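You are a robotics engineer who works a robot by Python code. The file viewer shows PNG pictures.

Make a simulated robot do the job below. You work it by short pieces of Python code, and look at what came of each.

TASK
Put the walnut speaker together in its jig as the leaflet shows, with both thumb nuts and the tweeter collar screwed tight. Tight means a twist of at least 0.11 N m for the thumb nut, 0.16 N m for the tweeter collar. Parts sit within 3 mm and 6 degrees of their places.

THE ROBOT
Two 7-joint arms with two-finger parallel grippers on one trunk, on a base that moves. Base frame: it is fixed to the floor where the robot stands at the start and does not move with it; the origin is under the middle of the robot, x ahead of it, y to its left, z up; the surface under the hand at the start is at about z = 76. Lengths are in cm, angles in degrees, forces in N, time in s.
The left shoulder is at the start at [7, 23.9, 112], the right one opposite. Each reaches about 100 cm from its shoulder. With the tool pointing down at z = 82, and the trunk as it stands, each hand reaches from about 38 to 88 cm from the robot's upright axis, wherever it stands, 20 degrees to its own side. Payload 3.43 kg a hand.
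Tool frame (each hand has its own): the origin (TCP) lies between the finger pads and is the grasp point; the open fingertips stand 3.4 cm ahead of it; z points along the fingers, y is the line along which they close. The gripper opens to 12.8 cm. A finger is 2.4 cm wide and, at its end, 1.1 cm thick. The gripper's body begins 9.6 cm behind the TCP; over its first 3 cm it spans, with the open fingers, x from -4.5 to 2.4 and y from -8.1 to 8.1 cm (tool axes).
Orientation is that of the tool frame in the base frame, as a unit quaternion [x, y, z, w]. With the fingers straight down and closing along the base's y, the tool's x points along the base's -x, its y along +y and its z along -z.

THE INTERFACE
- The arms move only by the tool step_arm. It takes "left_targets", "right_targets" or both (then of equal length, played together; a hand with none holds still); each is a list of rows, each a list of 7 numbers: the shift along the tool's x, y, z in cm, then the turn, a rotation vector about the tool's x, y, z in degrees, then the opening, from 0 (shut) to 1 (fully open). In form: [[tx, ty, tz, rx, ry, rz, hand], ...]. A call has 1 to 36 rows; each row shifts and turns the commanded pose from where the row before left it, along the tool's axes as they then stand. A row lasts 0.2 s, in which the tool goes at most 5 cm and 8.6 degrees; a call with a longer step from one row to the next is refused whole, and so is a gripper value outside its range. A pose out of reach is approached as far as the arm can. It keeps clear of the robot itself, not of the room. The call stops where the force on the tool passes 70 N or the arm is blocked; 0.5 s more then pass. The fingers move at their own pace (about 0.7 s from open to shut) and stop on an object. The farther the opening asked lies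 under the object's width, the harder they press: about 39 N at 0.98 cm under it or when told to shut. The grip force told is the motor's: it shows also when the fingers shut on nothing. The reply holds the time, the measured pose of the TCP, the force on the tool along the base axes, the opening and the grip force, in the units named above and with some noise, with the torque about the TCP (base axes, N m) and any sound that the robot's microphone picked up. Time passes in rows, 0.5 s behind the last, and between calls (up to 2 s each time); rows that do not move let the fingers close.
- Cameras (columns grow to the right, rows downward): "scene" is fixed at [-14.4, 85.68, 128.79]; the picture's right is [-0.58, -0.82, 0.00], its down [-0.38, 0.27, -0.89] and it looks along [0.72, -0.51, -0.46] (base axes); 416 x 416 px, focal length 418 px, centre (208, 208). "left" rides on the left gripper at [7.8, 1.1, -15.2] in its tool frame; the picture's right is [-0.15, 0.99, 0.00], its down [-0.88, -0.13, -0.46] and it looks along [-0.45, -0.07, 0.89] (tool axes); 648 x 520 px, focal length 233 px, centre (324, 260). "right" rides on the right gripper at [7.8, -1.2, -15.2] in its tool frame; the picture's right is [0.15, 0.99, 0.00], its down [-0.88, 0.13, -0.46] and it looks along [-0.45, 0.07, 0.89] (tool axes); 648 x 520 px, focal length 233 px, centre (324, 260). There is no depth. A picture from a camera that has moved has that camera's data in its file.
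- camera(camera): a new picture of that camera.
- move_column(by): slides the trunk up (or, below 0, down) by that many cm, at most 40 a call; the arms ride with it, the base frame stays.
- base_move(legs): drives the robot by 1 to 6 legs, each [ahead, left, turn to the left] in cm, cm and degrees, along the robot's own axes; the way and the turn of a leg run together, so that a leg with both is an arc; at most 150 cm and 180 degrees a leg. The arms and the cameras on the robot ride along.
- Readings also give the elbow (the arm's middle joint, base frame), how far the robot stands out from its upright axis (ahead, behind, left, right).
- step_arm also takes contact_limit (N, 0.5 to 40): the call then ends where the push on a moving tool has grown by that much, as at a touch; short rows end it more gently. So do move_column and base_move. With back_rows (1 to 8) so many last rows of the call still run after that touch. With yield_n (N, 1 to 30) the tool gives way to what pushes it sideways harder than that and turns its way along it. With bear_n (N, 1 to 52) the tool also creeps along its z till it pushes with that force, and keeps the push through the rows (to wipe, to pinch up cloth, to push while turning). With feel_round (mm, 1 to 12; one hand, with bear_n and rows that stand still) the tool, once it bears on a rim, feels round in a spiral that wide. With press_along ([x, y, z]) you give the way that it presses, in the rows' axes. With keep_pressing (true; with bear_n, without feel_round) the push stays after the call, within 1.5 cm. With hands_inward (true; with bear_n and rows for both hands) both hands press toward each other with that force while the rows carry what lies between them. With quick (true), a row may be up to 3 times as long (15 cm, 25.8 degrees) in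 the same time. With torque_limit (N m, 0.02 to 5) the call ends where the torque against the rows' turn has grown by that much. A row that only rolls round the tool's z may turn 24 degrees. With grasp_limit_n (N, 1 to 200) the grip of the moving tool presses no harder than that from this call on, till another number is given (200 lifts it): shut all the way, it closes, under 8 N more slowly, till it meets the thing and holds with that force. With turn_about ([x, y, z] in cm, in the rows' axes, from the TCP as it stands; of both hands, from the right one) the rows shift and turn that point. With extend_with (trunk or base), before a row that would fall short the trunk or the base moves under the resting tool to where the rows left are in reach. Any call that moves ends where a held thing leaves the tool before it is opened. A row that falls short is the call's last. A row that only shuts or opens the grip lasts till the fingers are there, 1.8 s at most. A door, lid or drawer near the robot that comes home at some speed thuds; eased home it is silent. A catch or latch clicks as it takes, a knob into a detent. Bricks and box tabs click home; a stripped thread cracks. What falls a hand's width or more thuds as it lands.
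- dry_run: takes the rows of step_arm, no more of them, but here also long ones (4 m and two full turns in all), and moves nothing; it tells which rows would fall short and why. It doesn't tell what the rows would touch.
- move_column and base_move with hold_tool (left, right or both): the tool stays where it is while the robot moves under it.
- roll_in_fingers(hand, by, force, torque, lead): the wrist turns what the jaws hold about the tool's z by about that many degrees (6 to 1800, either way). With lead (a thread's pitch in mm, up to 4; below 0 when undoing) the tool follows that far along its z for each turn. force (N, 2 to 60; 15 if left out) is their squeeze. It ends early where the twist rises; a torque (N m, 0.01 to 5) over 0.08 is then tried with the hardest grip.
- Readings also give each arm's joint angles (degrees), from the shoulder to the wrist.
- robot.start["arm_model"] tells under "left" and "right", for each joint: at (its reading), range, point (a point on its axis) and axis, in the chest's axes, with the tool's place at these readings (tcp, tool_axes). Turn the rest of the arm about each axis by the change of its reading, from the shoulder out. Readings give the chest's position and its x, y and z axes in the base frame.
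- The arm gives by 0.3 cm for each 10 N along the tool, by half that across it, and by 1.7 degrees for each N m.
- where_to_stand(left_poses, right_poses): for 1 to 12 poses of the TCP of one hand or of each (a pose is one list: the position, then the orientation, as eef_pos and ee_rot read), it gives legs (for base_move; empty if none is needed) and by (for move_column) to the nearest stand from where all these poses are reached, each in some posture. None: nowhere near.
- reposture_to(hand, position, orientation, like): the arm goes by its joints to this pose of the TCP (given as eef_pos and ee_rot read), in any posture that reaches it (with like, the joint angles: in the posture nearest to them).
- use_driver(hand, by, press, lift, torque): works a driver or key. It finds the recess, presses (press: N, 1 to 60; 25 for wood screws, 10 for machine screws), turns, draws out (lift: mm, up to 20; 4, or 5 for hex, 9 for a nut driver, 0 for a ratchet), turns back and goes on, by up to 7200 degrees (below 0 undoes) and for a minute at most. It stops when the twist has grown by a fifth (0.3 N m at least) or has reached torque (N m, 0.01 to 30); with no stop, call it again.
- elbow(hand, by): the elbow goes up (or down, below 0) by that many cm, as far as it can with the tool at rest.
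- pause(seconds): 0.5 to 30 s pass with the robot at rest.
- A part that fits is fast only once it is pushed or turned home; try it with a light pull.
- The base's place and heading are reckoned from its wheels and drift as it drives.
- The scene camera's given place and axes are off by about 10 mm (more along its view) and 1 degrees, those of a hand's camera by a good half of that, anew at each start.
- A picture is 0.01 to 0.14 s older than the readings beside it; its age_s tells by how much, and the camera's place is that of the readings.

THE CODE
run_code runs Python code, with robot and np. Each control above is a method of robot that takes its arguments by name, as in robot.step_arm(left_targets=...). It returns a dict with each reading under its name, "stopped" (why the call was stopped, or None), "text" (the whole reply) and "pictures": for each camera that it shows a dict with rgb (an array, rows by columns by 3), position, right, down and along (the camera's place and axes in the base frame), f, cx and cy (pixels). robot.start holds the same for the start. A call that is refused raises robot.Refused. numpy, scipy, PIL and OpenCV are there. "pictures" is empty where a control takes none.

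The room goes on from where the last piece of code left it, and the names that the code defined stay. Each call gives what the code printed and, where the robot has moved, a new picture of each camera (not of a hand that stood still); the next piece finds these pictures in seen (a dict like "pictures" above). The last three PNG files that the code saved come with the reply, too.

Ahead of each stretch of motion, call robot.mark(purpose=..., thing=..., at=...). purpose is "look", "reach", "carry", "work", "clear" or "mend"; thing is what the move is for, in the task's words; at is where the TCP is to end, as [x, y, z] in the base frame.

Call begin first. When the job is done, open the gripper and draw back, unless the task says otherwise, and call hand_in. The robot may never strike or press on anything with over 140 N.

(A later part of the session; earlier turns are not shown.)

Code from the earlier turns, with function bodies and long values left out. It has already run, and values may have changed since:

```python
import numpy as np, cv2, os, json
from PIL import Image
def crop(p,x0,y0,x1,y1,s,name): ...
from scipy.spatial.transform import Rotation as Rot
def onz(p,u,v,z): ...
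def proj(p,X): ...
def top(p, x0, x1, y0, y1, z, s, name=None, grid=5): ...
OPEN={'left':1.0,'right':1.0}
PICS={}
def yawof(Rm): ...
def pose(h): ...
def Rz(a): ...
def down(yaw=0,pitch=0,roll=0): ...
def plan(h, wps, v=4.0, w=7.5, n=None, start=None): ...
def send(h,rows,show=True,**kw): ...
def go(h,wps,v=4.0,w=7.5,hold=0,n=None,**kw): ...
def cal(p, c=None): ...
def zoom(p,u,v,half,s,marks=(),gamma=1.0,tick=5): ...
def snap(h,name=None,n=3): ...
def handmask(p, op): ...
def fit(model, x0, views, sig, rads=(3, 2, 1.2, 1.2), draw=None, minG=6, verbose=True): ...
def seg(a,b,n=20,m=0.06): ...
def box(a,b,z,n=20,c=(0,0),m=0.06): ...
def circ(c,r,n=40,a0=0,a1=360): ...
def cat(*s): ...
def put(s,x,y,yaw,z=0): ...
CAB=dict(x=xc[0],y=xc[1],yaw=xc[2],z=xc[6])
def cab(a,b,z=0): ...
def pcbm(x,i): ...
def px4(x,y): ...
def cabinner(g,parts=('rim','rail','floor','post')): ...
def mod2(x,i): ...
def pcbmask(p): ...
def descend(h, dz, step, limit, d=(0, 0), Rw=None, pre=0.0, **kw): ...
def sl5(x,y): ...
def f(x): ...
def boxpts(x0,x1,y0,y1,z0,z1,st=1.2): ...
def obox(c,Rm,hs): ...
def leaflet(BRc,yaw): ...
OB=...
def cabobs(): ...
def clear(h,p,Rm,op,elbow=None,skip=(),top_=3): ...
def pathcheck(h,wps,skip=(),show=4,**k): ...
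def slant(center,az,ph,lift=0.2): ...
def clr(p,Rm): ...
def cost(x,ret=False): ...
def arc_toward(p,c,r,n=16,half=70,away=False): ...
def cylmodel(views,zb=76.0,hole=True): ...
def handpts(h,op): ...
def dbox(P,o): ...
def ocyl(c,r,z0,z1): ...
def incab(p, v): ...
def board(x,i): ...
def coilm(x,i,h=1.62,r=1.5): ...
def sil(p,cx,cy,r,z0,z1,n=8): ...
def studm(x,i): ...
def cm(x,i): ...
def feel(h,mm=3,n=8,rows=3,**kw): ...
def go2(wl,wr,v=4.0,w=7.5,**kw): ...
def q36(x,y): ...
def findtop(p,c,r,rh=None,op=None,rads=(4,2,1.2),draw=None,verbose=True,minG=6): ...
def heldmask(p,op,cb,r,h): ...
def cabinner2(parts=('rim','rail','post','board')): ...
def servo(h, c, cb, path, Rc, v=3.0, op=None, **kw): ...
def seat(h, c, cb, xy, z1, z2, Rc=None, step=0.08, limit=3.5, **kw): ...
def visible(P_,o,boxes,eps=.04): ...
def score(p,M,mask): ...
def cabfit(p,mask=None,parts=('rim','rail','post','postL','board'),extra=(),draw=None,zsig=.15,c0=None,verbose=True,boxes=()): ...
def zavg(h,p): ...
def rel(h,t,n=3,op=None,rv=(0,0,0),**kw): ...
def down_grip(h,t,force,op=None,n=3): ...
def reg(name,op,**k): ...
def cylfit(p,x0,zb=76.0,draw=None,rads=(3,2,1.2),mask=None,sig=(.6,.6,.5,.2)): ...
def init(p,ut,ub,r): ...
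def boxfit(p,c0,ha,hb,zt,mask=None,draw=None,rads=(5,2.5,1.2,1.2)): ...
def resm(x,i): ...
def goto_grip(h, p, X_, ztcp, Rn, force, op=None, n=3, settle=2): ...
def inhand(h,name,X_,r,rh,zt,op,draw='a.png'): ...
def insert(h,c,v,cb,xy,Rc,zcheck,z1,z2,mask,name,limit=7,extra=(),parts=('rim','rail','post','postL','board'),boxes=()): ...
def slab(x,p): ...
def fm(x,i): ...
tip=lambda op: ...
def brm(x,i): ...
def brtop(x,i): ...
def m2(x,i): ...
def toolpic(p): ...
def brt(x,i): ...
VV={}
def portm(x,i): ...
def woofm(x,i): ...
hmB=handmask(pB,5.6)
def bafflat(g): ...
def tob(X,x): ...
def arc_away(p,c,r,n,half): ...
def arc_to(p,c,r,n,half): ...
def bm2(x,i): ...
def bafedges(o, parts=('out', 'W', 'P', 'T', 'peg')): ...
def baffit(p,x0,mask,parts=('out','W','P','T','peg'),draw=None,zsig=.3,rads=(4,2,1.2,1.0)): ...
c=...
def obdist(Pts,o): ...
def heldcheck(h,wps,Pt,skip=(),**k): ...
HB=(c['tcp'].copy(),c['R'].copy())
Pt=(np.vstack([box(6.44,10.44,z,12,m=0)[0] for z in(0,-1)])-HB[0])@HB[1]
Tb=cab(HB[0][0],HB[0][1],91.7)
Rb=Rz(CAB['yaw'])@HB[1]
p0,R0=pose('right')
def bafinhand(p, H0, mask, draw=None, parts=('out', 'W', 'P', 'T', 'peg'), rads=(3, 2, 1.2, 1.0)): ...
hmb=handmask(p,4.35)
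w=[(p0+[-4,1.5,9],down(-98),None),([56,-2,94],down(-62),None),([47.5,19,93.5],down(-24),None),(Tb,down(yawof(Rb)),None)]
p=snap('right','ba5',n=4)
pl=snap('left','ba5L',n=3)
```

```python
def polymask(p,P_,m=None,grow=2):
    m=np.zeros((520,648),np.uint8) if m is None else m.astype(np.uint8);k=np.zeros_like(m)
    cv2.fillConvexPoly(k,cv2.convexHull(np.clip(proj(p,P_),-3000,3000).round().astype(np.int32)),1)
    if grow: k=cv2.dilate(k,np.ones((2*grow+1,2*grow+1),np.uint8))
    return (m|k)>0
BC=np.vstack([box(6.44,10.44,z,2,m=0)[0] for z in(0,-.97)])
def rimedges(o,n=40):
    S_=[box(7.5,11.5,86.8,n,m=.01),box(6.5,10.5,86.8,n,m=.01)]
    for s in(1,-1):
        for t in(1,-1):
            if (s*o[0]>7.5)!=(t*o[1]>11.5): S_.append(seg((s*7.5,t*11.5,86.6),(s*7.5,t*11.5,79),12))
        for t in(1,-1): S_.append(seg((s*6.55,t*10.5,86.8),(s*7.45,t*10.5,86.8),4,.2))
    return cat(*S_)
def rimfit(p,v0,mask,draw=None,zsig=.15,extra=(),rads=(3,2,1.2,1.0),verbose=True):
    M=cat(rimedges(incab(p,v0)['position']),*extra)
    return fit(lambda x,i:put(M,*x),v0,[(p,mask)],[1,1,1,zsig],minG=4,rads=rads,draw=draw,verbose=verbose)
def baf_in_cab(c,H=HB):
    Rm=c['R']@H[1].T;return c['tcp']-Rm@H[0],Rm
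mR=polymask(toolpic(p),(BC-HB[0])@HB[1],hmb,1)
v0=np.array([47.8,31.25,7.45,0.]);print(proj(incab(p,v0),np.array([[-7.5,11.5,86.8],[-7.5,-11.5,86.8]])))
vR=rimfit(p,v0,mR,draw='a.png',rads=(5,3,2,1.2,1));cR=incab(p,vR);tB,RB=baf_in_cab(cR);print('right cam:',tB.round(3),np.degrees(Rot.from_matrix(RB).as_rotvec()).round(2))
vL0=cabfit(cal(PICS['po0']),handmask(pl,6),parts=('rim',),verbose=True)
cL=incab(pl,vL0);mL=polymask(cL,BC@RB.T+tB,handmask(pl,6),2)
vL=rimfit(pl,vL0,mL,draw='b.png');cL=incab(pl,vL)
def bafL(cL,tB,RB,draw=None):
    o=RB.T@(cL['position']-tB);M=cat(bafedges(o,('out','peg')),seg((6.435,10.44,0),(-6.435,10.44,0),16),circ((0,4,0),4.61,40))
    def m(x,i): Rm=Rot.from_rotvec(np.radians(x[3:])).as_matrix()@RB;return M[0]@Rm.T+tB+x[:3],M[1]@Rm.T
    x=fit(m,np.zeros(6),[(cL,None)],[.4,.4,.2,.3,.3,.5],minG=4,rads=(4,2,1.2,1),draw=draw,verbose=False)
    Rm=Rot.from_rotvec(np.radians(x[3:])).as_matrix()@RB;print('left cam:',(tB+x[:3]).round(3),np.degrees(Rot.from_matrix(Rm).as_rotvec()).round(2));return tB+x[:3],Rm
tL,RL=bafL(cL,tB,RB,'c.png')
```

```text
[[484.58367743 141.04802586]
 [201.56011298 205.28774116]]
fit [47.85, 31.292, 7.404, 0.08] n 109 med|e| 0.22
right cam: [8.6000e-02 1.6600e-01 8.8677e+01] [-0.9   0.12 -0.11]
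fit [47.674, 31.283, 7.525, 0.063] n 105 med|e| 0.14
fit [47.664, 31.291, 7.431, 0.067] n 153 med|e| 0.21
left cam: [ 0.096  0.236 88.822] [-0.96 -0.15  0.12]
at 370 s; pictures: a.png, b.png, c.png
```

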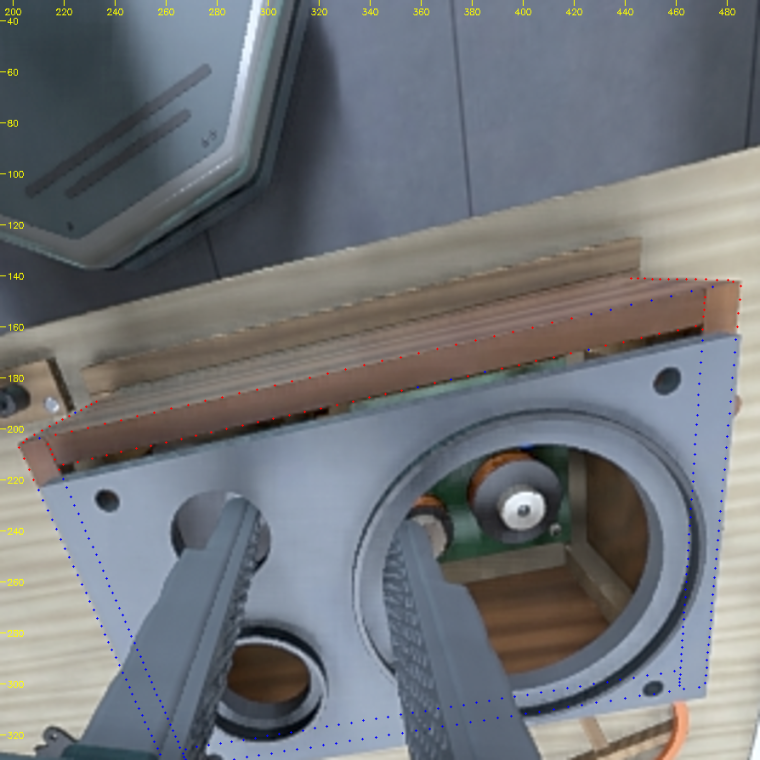

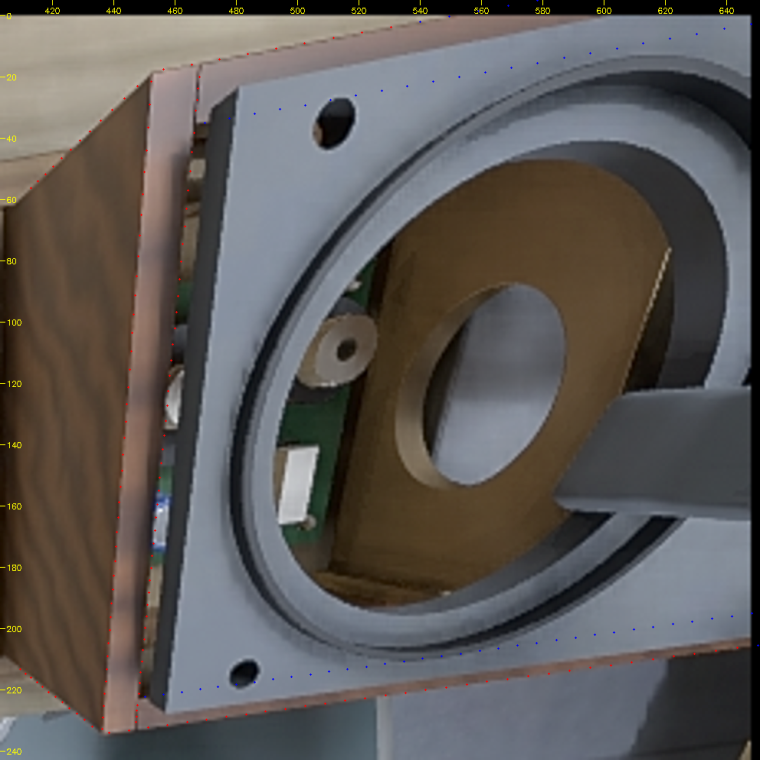

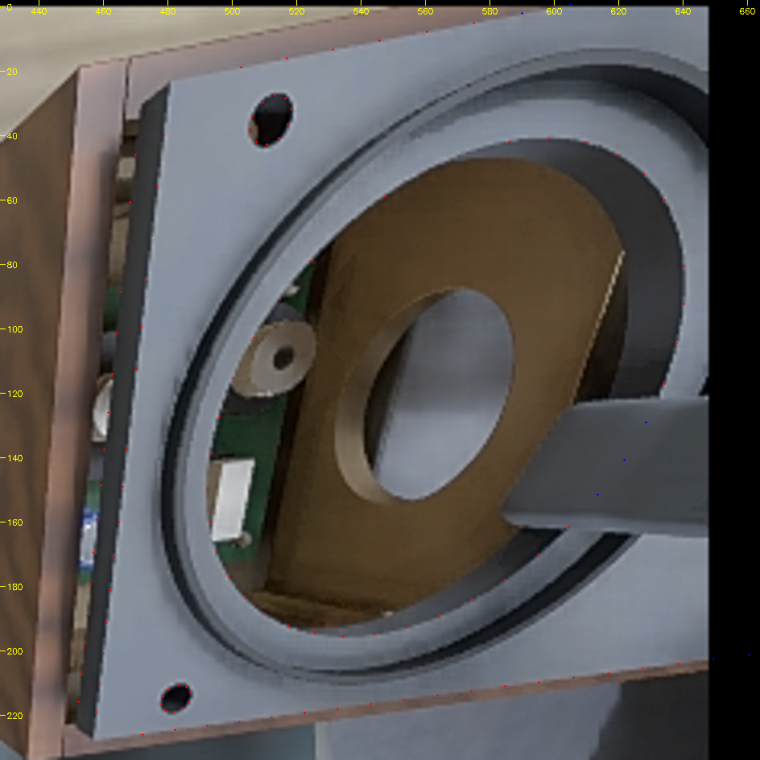

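```python
def bafmove(cR,tB,RB,z,H=HB):
    # tool pose now, as implied by the baffle's measured pose
    return dict(tcp=tB+RB@H[0],R=RB@H[1])
tM=np.array([.09,.2,88.74]);RM=Rot.from_rotvec(np.radians([-.9,0.0,0])).as_matrix()
cc=bafmove(cR,tM,RM,0);cbB=-HB[1].T@HB[0]
servo('right',cc,cbB,[(0,0,88.15)],HB[1],v=1.0)
def look_baf(name):
    global vR,vL,cR,tB,RB,tL,RL,p,pl
    p=snap('right',name,n=4);pl=snap('left',name+'L',n=3)
    vR=rimfit(p,vR,mR,draw='a.png');cR=incab(p,vR);tB,RB=baf_in_cab(cR);print('right cam:',tB.round(3),np.degrees(Rot.from_matrix(RB).as_rotvec()).round(2))
    mL=polymask(incab(pl,vL),BC@RB.T+tB,handmask(pl,6),2);vL=rimfit(pl,vL,mL);tL,RL=bafL(incab(pl,vL),tB,RB,'c.png')
look_baf('ba6')
```

```text
t 371.7 stopped: None
  right [45.67, 28.58, 90.81] yaw -13.2 z [-0.004  0.004 -1.   ] F [0.5, 0.3, -0.5] T [0.0, 0.02, 0.0] open 4.31 grip 38.8 q [89.9, 2.0, -85.7, 100.8, -89.6, 93.7, -45.9]
fit [47.926, 31.219, 7.483, 0.035] n 145 med|e| 0.19
right cam: [-2.8000e-02 -1.0300e-01  8.8181e+01] [ 0.26  0.2  -0.13]
fit [47.669, 31.287, 7.471, 0.072] n 155 med|e| 0.21
left cam: [-9.0000e-03 -1.5000e-02  8.8271e+01] [0.15 0.04 0.08]
at 372 s; pictures: scene, right, a.png, c.png
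```

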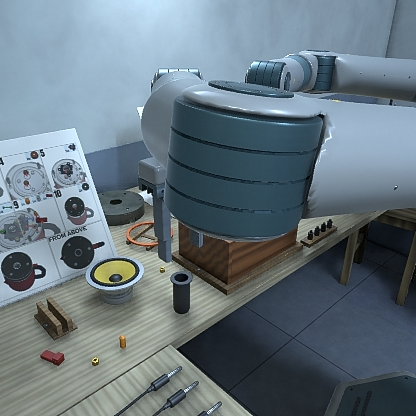

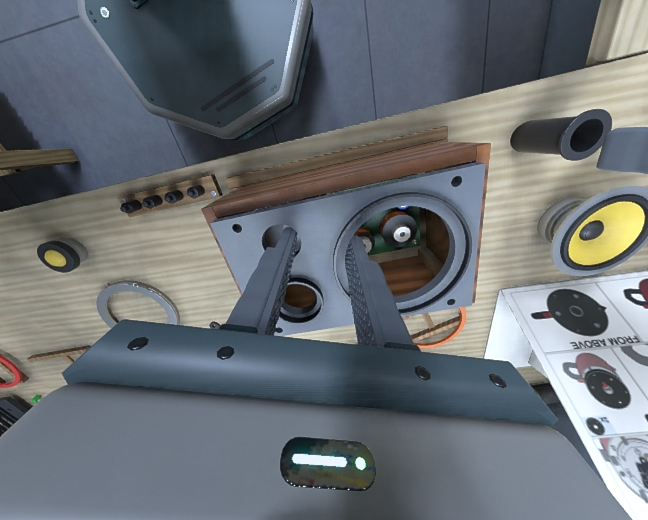

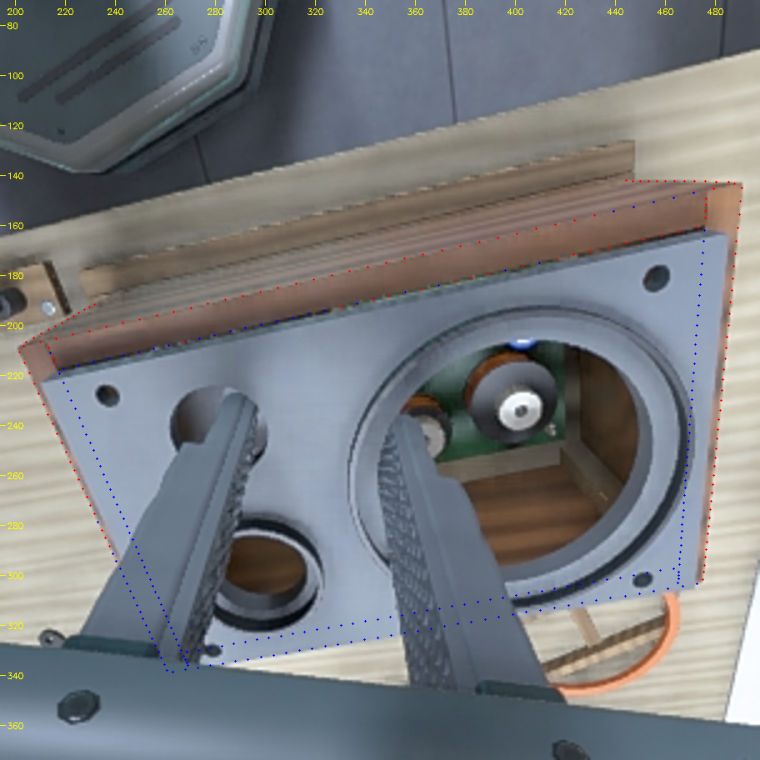

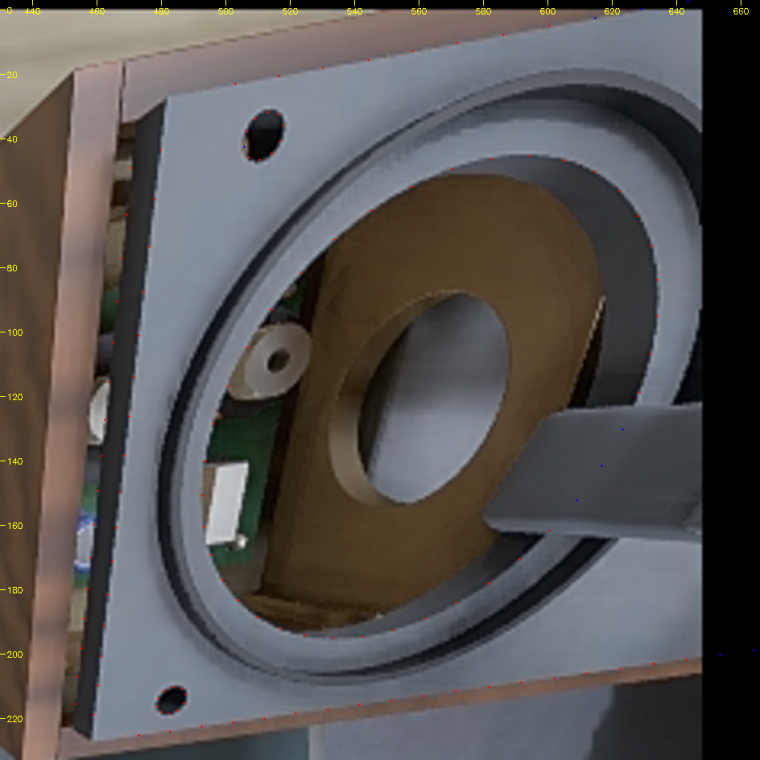

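```python
cc=bafmove(cR,np.array([-.02,-.06,88.22]),Rot.from_rotvec(np.radians([.2,.1,-0.02])).as_matrix(),0)
r=seat('right',cc,cbB,(0,0),88.05,86.4,Rc=HB[1],step=.1,limit=4)
look_baf('ba7')
```

```text
t 375.5 stopped: stopped in row 17 (right hand): the force on the tool changed by as much as was asked; the commanded pose now lies on the row's line, as far along as the tool got
  right [45.75, 28.76, 89.44] yaw -13.1 z [ 0.     0.004 -1.   ] F [0.7, -0.3, 0.0] T [-0.34, 0.36, 0.06] open 4.31 grip 39.1 q [88.9, 1.8, -86.8, 100.6, -90.8, 93.1, -45.9]
['heard: snap']
fit [47.969, 31.311, 7.473, 0.122] n 140 med|e| 0.15
right cam: [-2.1000e-02 -6.0000e-03  8.6846e+01] [ 0.01 -0.05 -0.13]
fit [47.663, 31.284, 7.497, 0.081] n 111 med|e| 0.15
left cam: [1.1000e-02 3.4000e-02 8.6876e+01] [-0.17 -0.12  0.1 ]
at 375 s; pictures: scene, right, a.png, c.png
```

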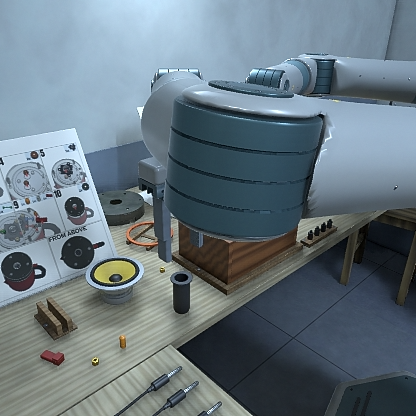

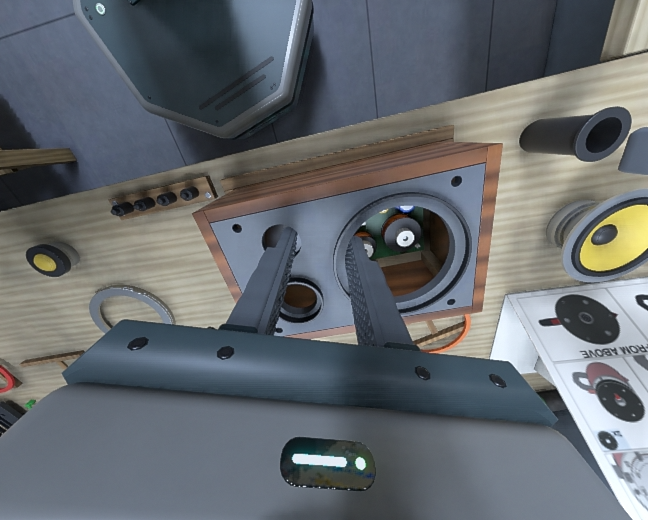

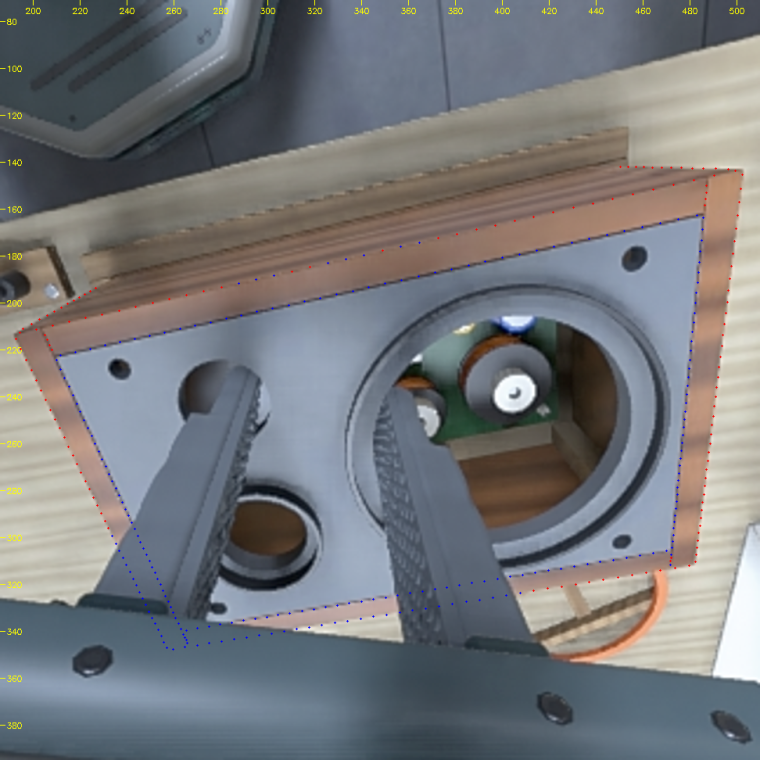

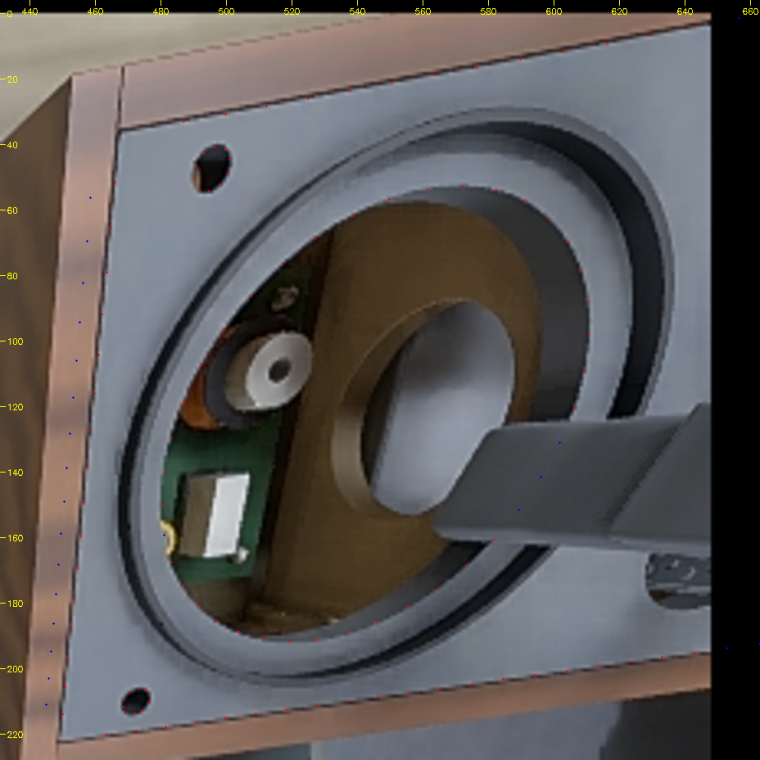

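```python
pl7=cal(PICS['ba7L']);vLb=baffit(pl7,[vL[0],vL[1],vL[2],86.85+vL[3]],None,parts=('W','peg'),rads=(2,1.2,1));cLb=incab(pl7,vLb);print(cLb['position'])
p7_=cal(PICS['ba7']);vRb=baffit(p7_,[vR[0],vR[1],vR[2],86.85+vR[3]],hmb,parts=('W','peg','P','T'),rads=(2,1.2,1));cRb=incab(p7_,vRb);print(cRb['position'])
def lipm(x,i):
    q=[cLb,cRb][i];ri,ro,h,rb=x
    return cat(arc_away(q,(0,4,h),ri,30,60),arc_away(q,(0,4,h),ro,30,60),arc_away(q,(0,4,0),rb,30,60),arc_to(q,(0,4,h),ro,30,50),arc_to(q,(0,4,0),ro,30,50),arc_to(q,(0,4,h),ri,30,50))
xl=fit(lipm,[5.47,5.7,.55,5.47],[(cLb,None),(cRb,hmb)],[.2,.2,.3,.2],minG=4,rads=(2,1.2,1),draw='a.png')
Image.fromarray(zoom(pl7,590,75,56,9,tick=10,gamma=.7)).save('b.png')
pB=cal(PICS['ba0']);Image.fromarray(zoom(pB,321,311,42,12,tick=10,gamma=.8)).save('c.png')
```

```text
fit [47.652, 31.387, 7.427, 87.012] n 61 med|e| 0.13
[ 1.52292274 20.89174177 20.24961224]
fit [47.935, 31.284, 7.406, 86.975] n 77 med|e| 0.15
[-10.27745872  -0.41997565  17.67646046]
fit [5.439, 5.636, 0.586, 5.457] n 314 med|e| 0.15
at 375 s; pictures: a.png, b.png, c.png
```

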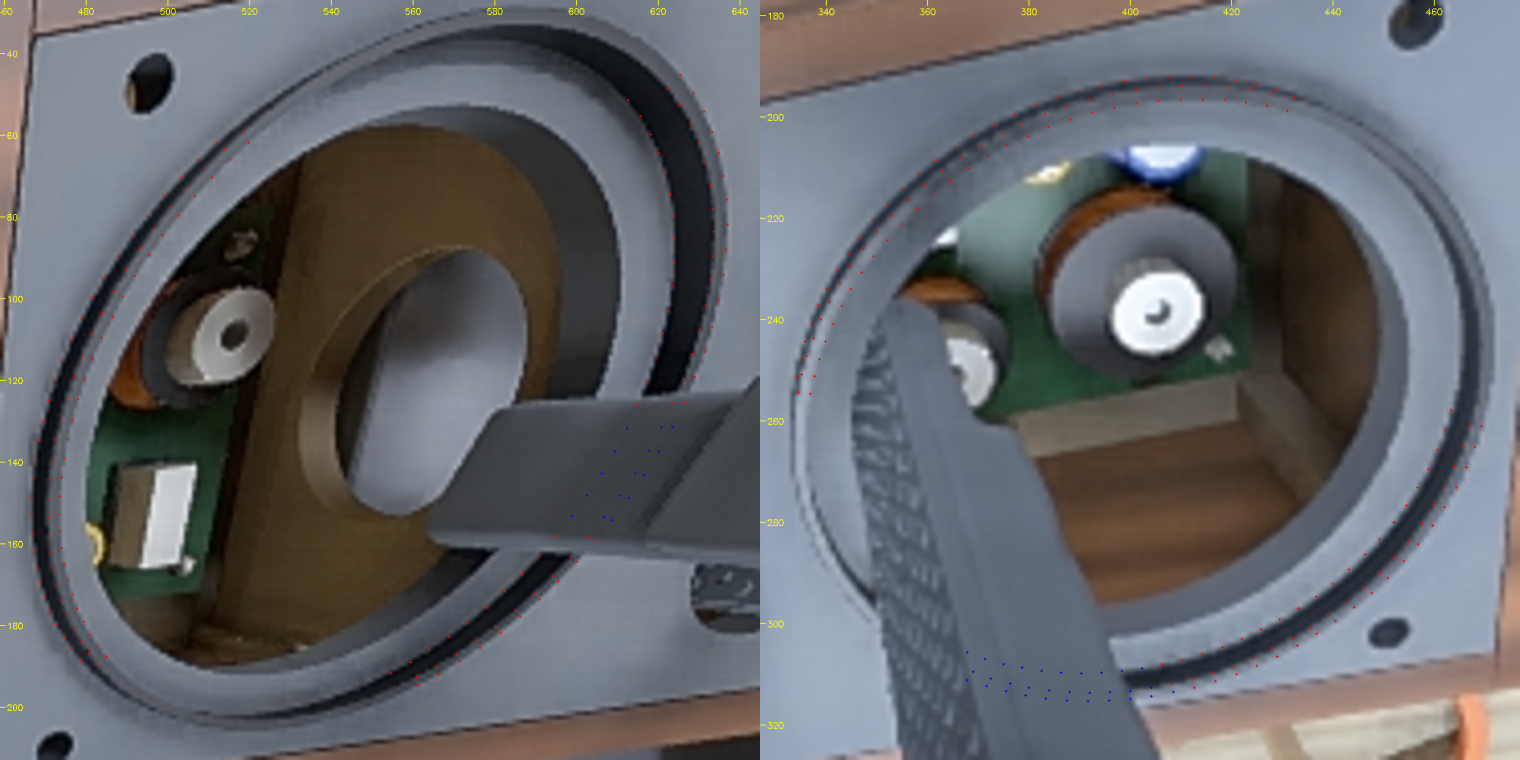

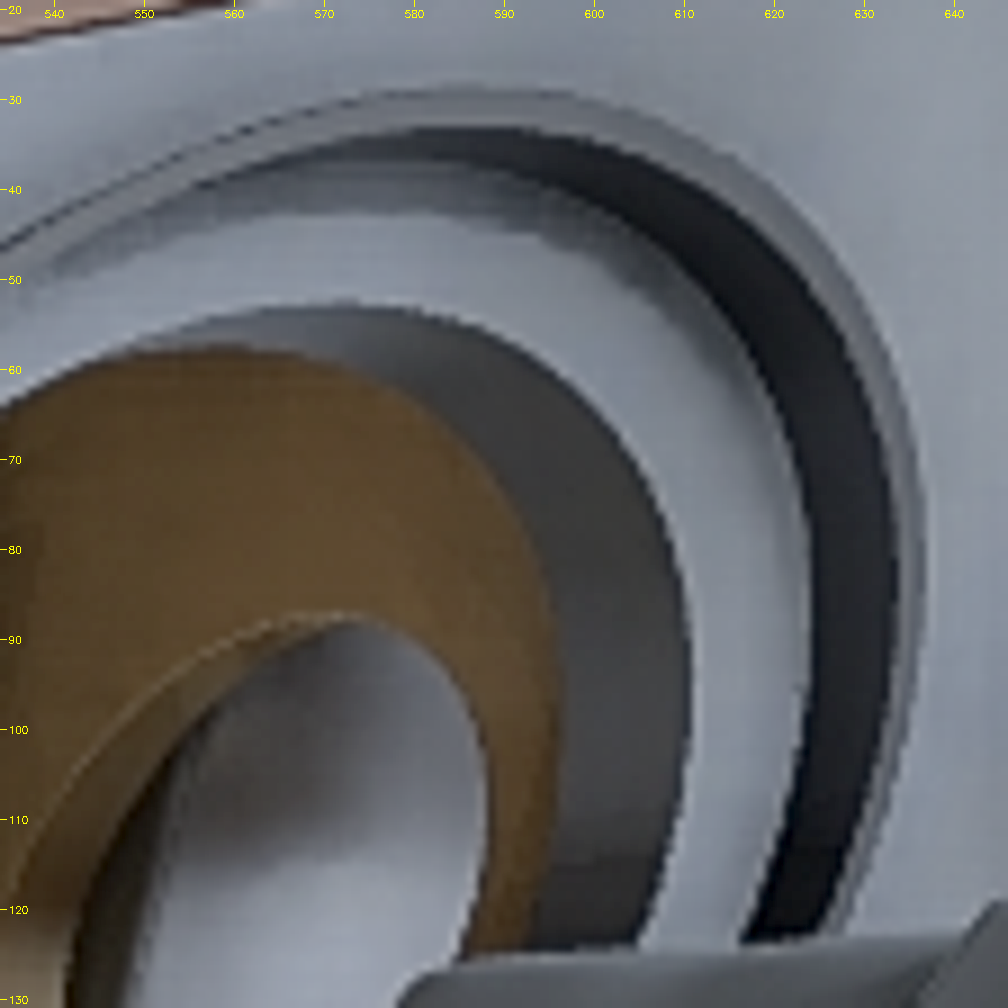

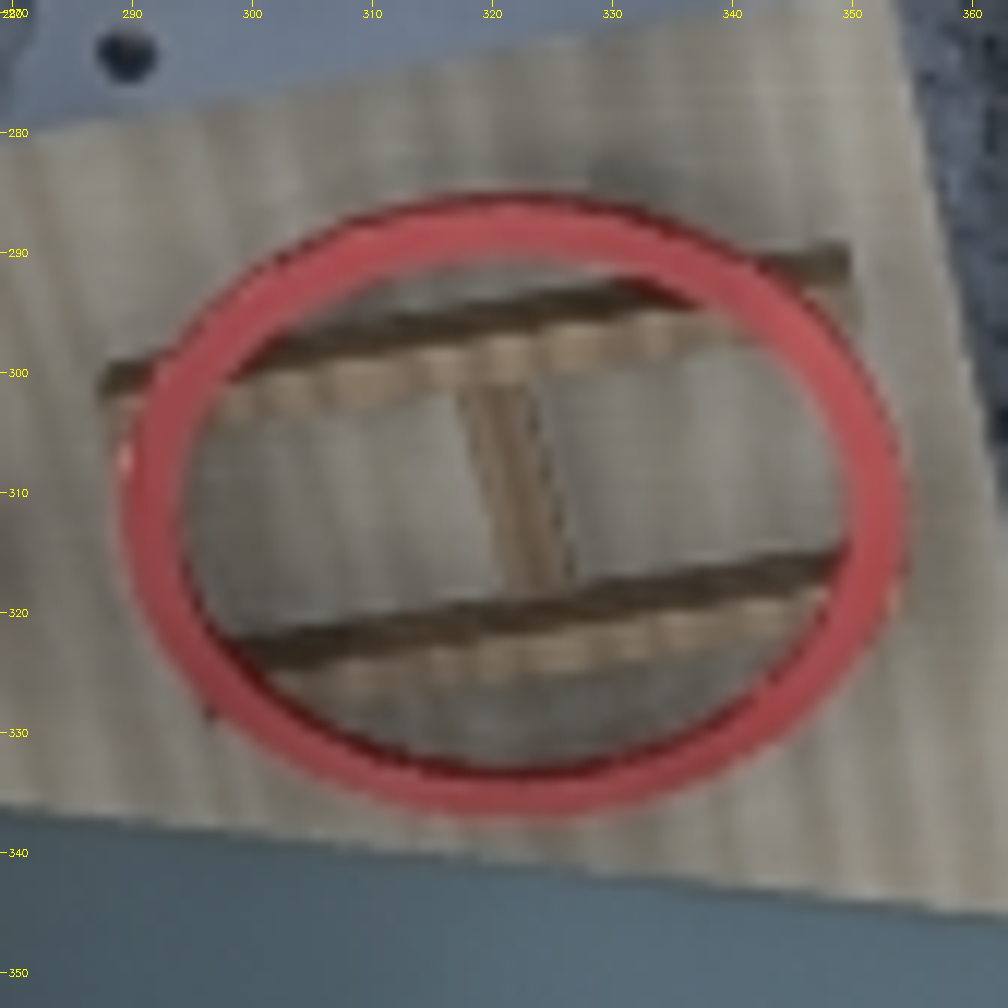

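```python
def ringm(p):
    def m(x,i):
        cx,cy,zt,ro,ri,th=x
        return cat(arc_away(p,(cx,cy,zt),ro,30,88),arc_to(p,(cx,cy,zt-th),ro,24,60),arc_to(p,(cx,cy,zt),ro,24,50),arc_to(p,(cx,cy,zt),ri,30,88),arc_away(p,(cx,cy,zt-th),ri,24,60),arc_away(p,(cx,cy,zt),ri,24,50))
    return m
X0=onz(pB,321.7,312.5,77.2);print(X0)
xg=fit(ringm(pB),[X0[0],X0[1]+.1,77.2,5.39,4.6,.25],[(pB,hmB)],[.5,.5,.5,.01,.2,.2],minG=4,rads=(3,2,1.2,.8),draw='a.png')
top(pB,61,78,-44,-26,77.0,50,'b.png',grid=1)
```

```text
[ 69.62571269 -34.9921358   77.2       ]
fit [69.64, -34.925, 77.329, 5.39, 4.466, 0.024] n 94 med|e| 0.14
at 375 s; pictures: a.png, b.png
```

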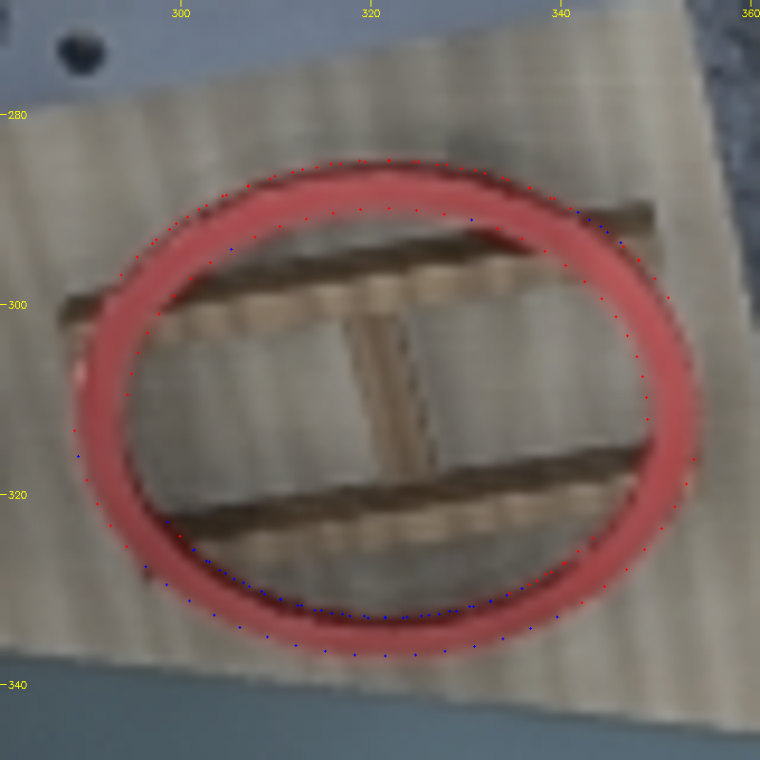

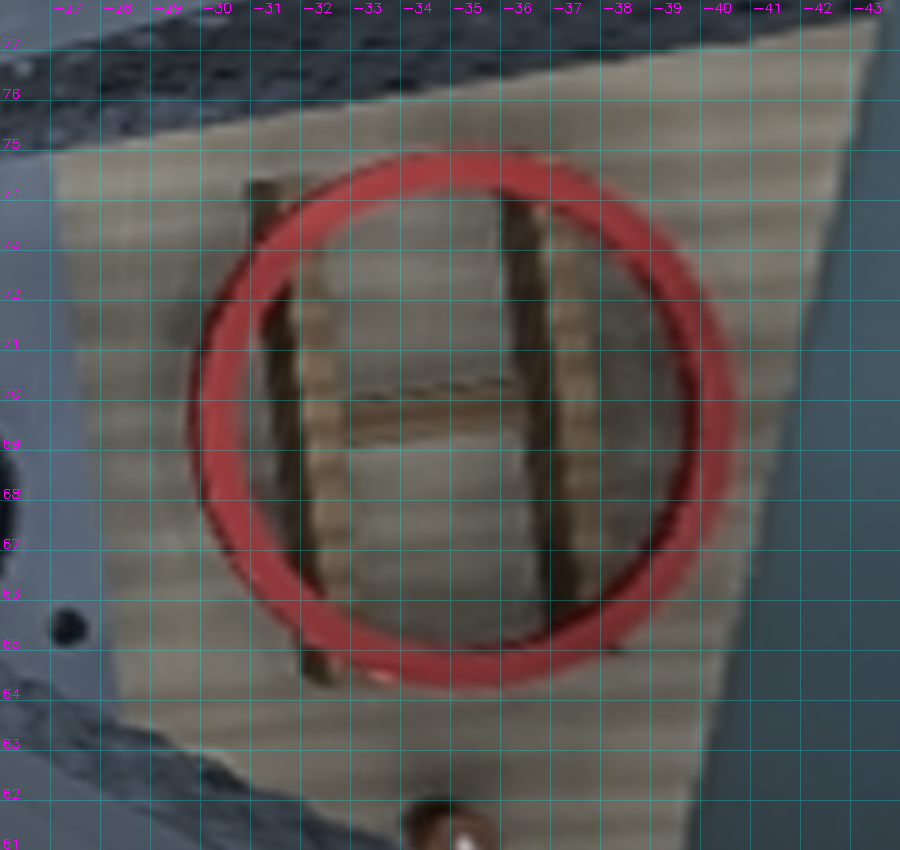

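```python
robot.mark(purpose='clear',thing='baffle',at=[46.3,27.0,95.0])
p0,R0=pose('right')
rows=[[0,0,0,0,0,0,5.4/12.8]]*3;OPEN['right']=5.4/12.8
rw,_,_=plan('right',[(p0+[0,0,2.6],R0,None),([46.3,27.0,95.0],down(-17),None)],v=1.9)
r=send('right',rows+rw)
p=snap('right','ba8',n=4);pl=snap('left','po1',n=4)
hm=handmask(p,5.4)
vR=rimfit(p,vR,hm,draw='a.png');vb=baffit(p,[vR[0],vR[1],vR[2],86.85+vR[3]],hm,parts=('W','peg','P','T'),rads=(2,1.2,1));print(vb-vR)
Xp,t=findtop(pl,[39.3,52.2,82.95],2.0,1.26,6.0,draw='b.png');print(Xp,t)
wr=[([56,0,94],down(-50),9),([67,-29,89],down(-78),12.0),([69.63,-34.95,84.0],down(-82.4),12.2)]
pathcheck('right',wr)
```

```text
t 377.9 stopped: None
  right [46.13, 27.09, 95.0] yaw -16.7 z [ 0.005  0.003 -1.   ] F [-0.8, 0.3, 0.6] T [0.02, 0.02, 0.02] open 5.39 grip 0.0 q [93.2, 3.9, -82.9, 102.7, -85.8, 96.2, -42.0]
fit [47.889, 31.381, 7.397, -0.004] n 296 med|e| 0.31
fit [47.827, 31.373, 7.387, 86.875] n 117 med|e| 0.11
[-6.18299085e-02 -8.27520921e-03 -1.07419207e-02  8.68793418e+01]
fit [39.056, 52.283] n 40 med|e| 0.19
[39.05619895 52.28340164 82.95      ] [-0.11193364 -0.04906747  9.05262762]
19 rows; ik 0 [ 72.  84. -77. 107. -93.  86. -53.] every row is in reach
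    ((4.6, 'fing', 'cR'), 3, [50.0, 16.0, 95.0])
    ((4.7, 'fing', 'cR'), 1, [48.0, 23.0, 95.0])
    ((4.7, 'fing', 'cR'), 2, [49.0, 19.0, 95.0])
    ((4.9, 'fing', 'cR'), 0, [47.0, 26.0, 95.0])
at 378 s; pictures: scene, right, a.png, b.png
```

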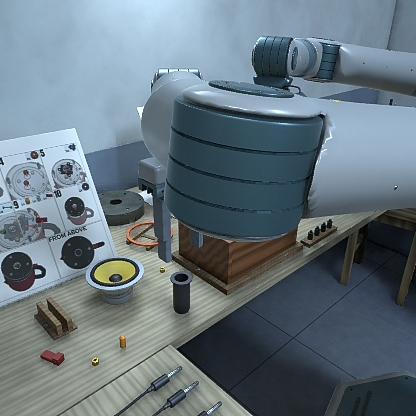

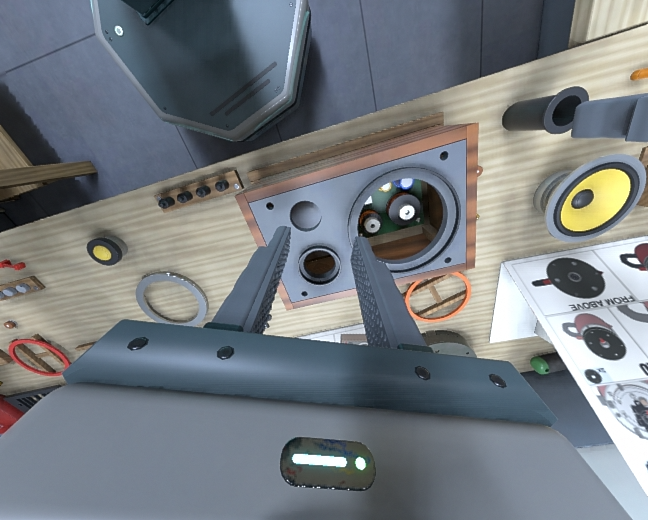

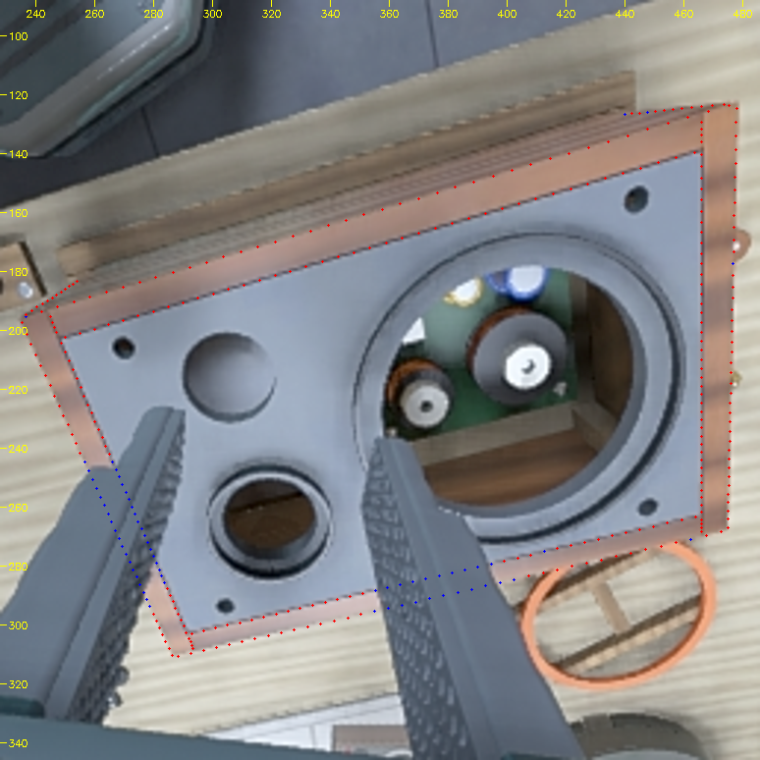

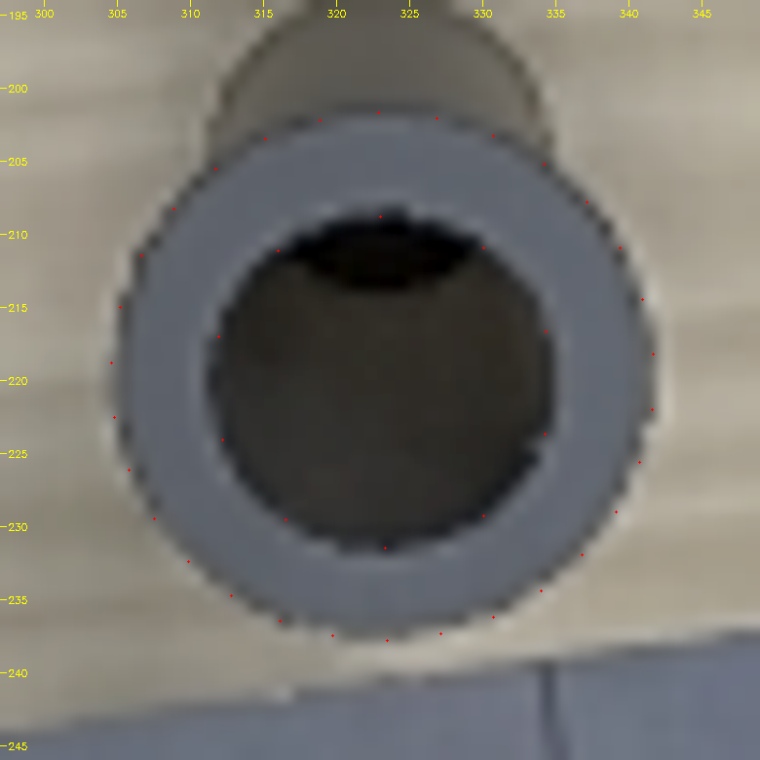

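```python
cL=incab(pl,vLb-[0,0,0,86.87]);VP=[VV['br8'],VV['br7'],cL,incab(cal(PICS['ba5']),[47.85,31.292,7.404,.08])]
def portm2(x,i):
    p_=VP[i];a,b,zt,rf,ri,rt,th=x[:7]
    if i>=2: a,b=a+x[3+2*i],b+x[4+2*i]
    return cat(arc_away(p_,(a,b,zt),rf,20,88),arc_to(p_,(a,b,zt),rf,12,60),arc_to(p_,(a,b,zt-th),rf,12,70),circ((a,b,zt),ri,20),sil(p_,a,b,rt,76.8,80.5),arc_to(p_,(a,b,76.1),rt-.03,8,50))
xp=fit(portm2,[-5.72,21.92,82.94,2,1.26,1.55,.28,0,0,0,0],[(p_,None) for p_ in VP],[.3,.3,.5,.2,.2,.2,.2,.1,.1,.2,.2],draw='a.png',minG=3,rads=(1.5,1.2,1))
Image.fromarray(np.hstack([zoom(VP[0],102,316,26,14,gamma=.55),zoom(VP[3],578,135,26,14,gamma=.55)])).save('b.png')
```

```text
fit [-5.672, 21.824, 83.013, 1.986, 1.273, 1.566, 0.264, -0.081, 0.0, -0.105, 0.105] n 316 med|e| 0.19
at 378 s; pictures: a.png, b.png
```

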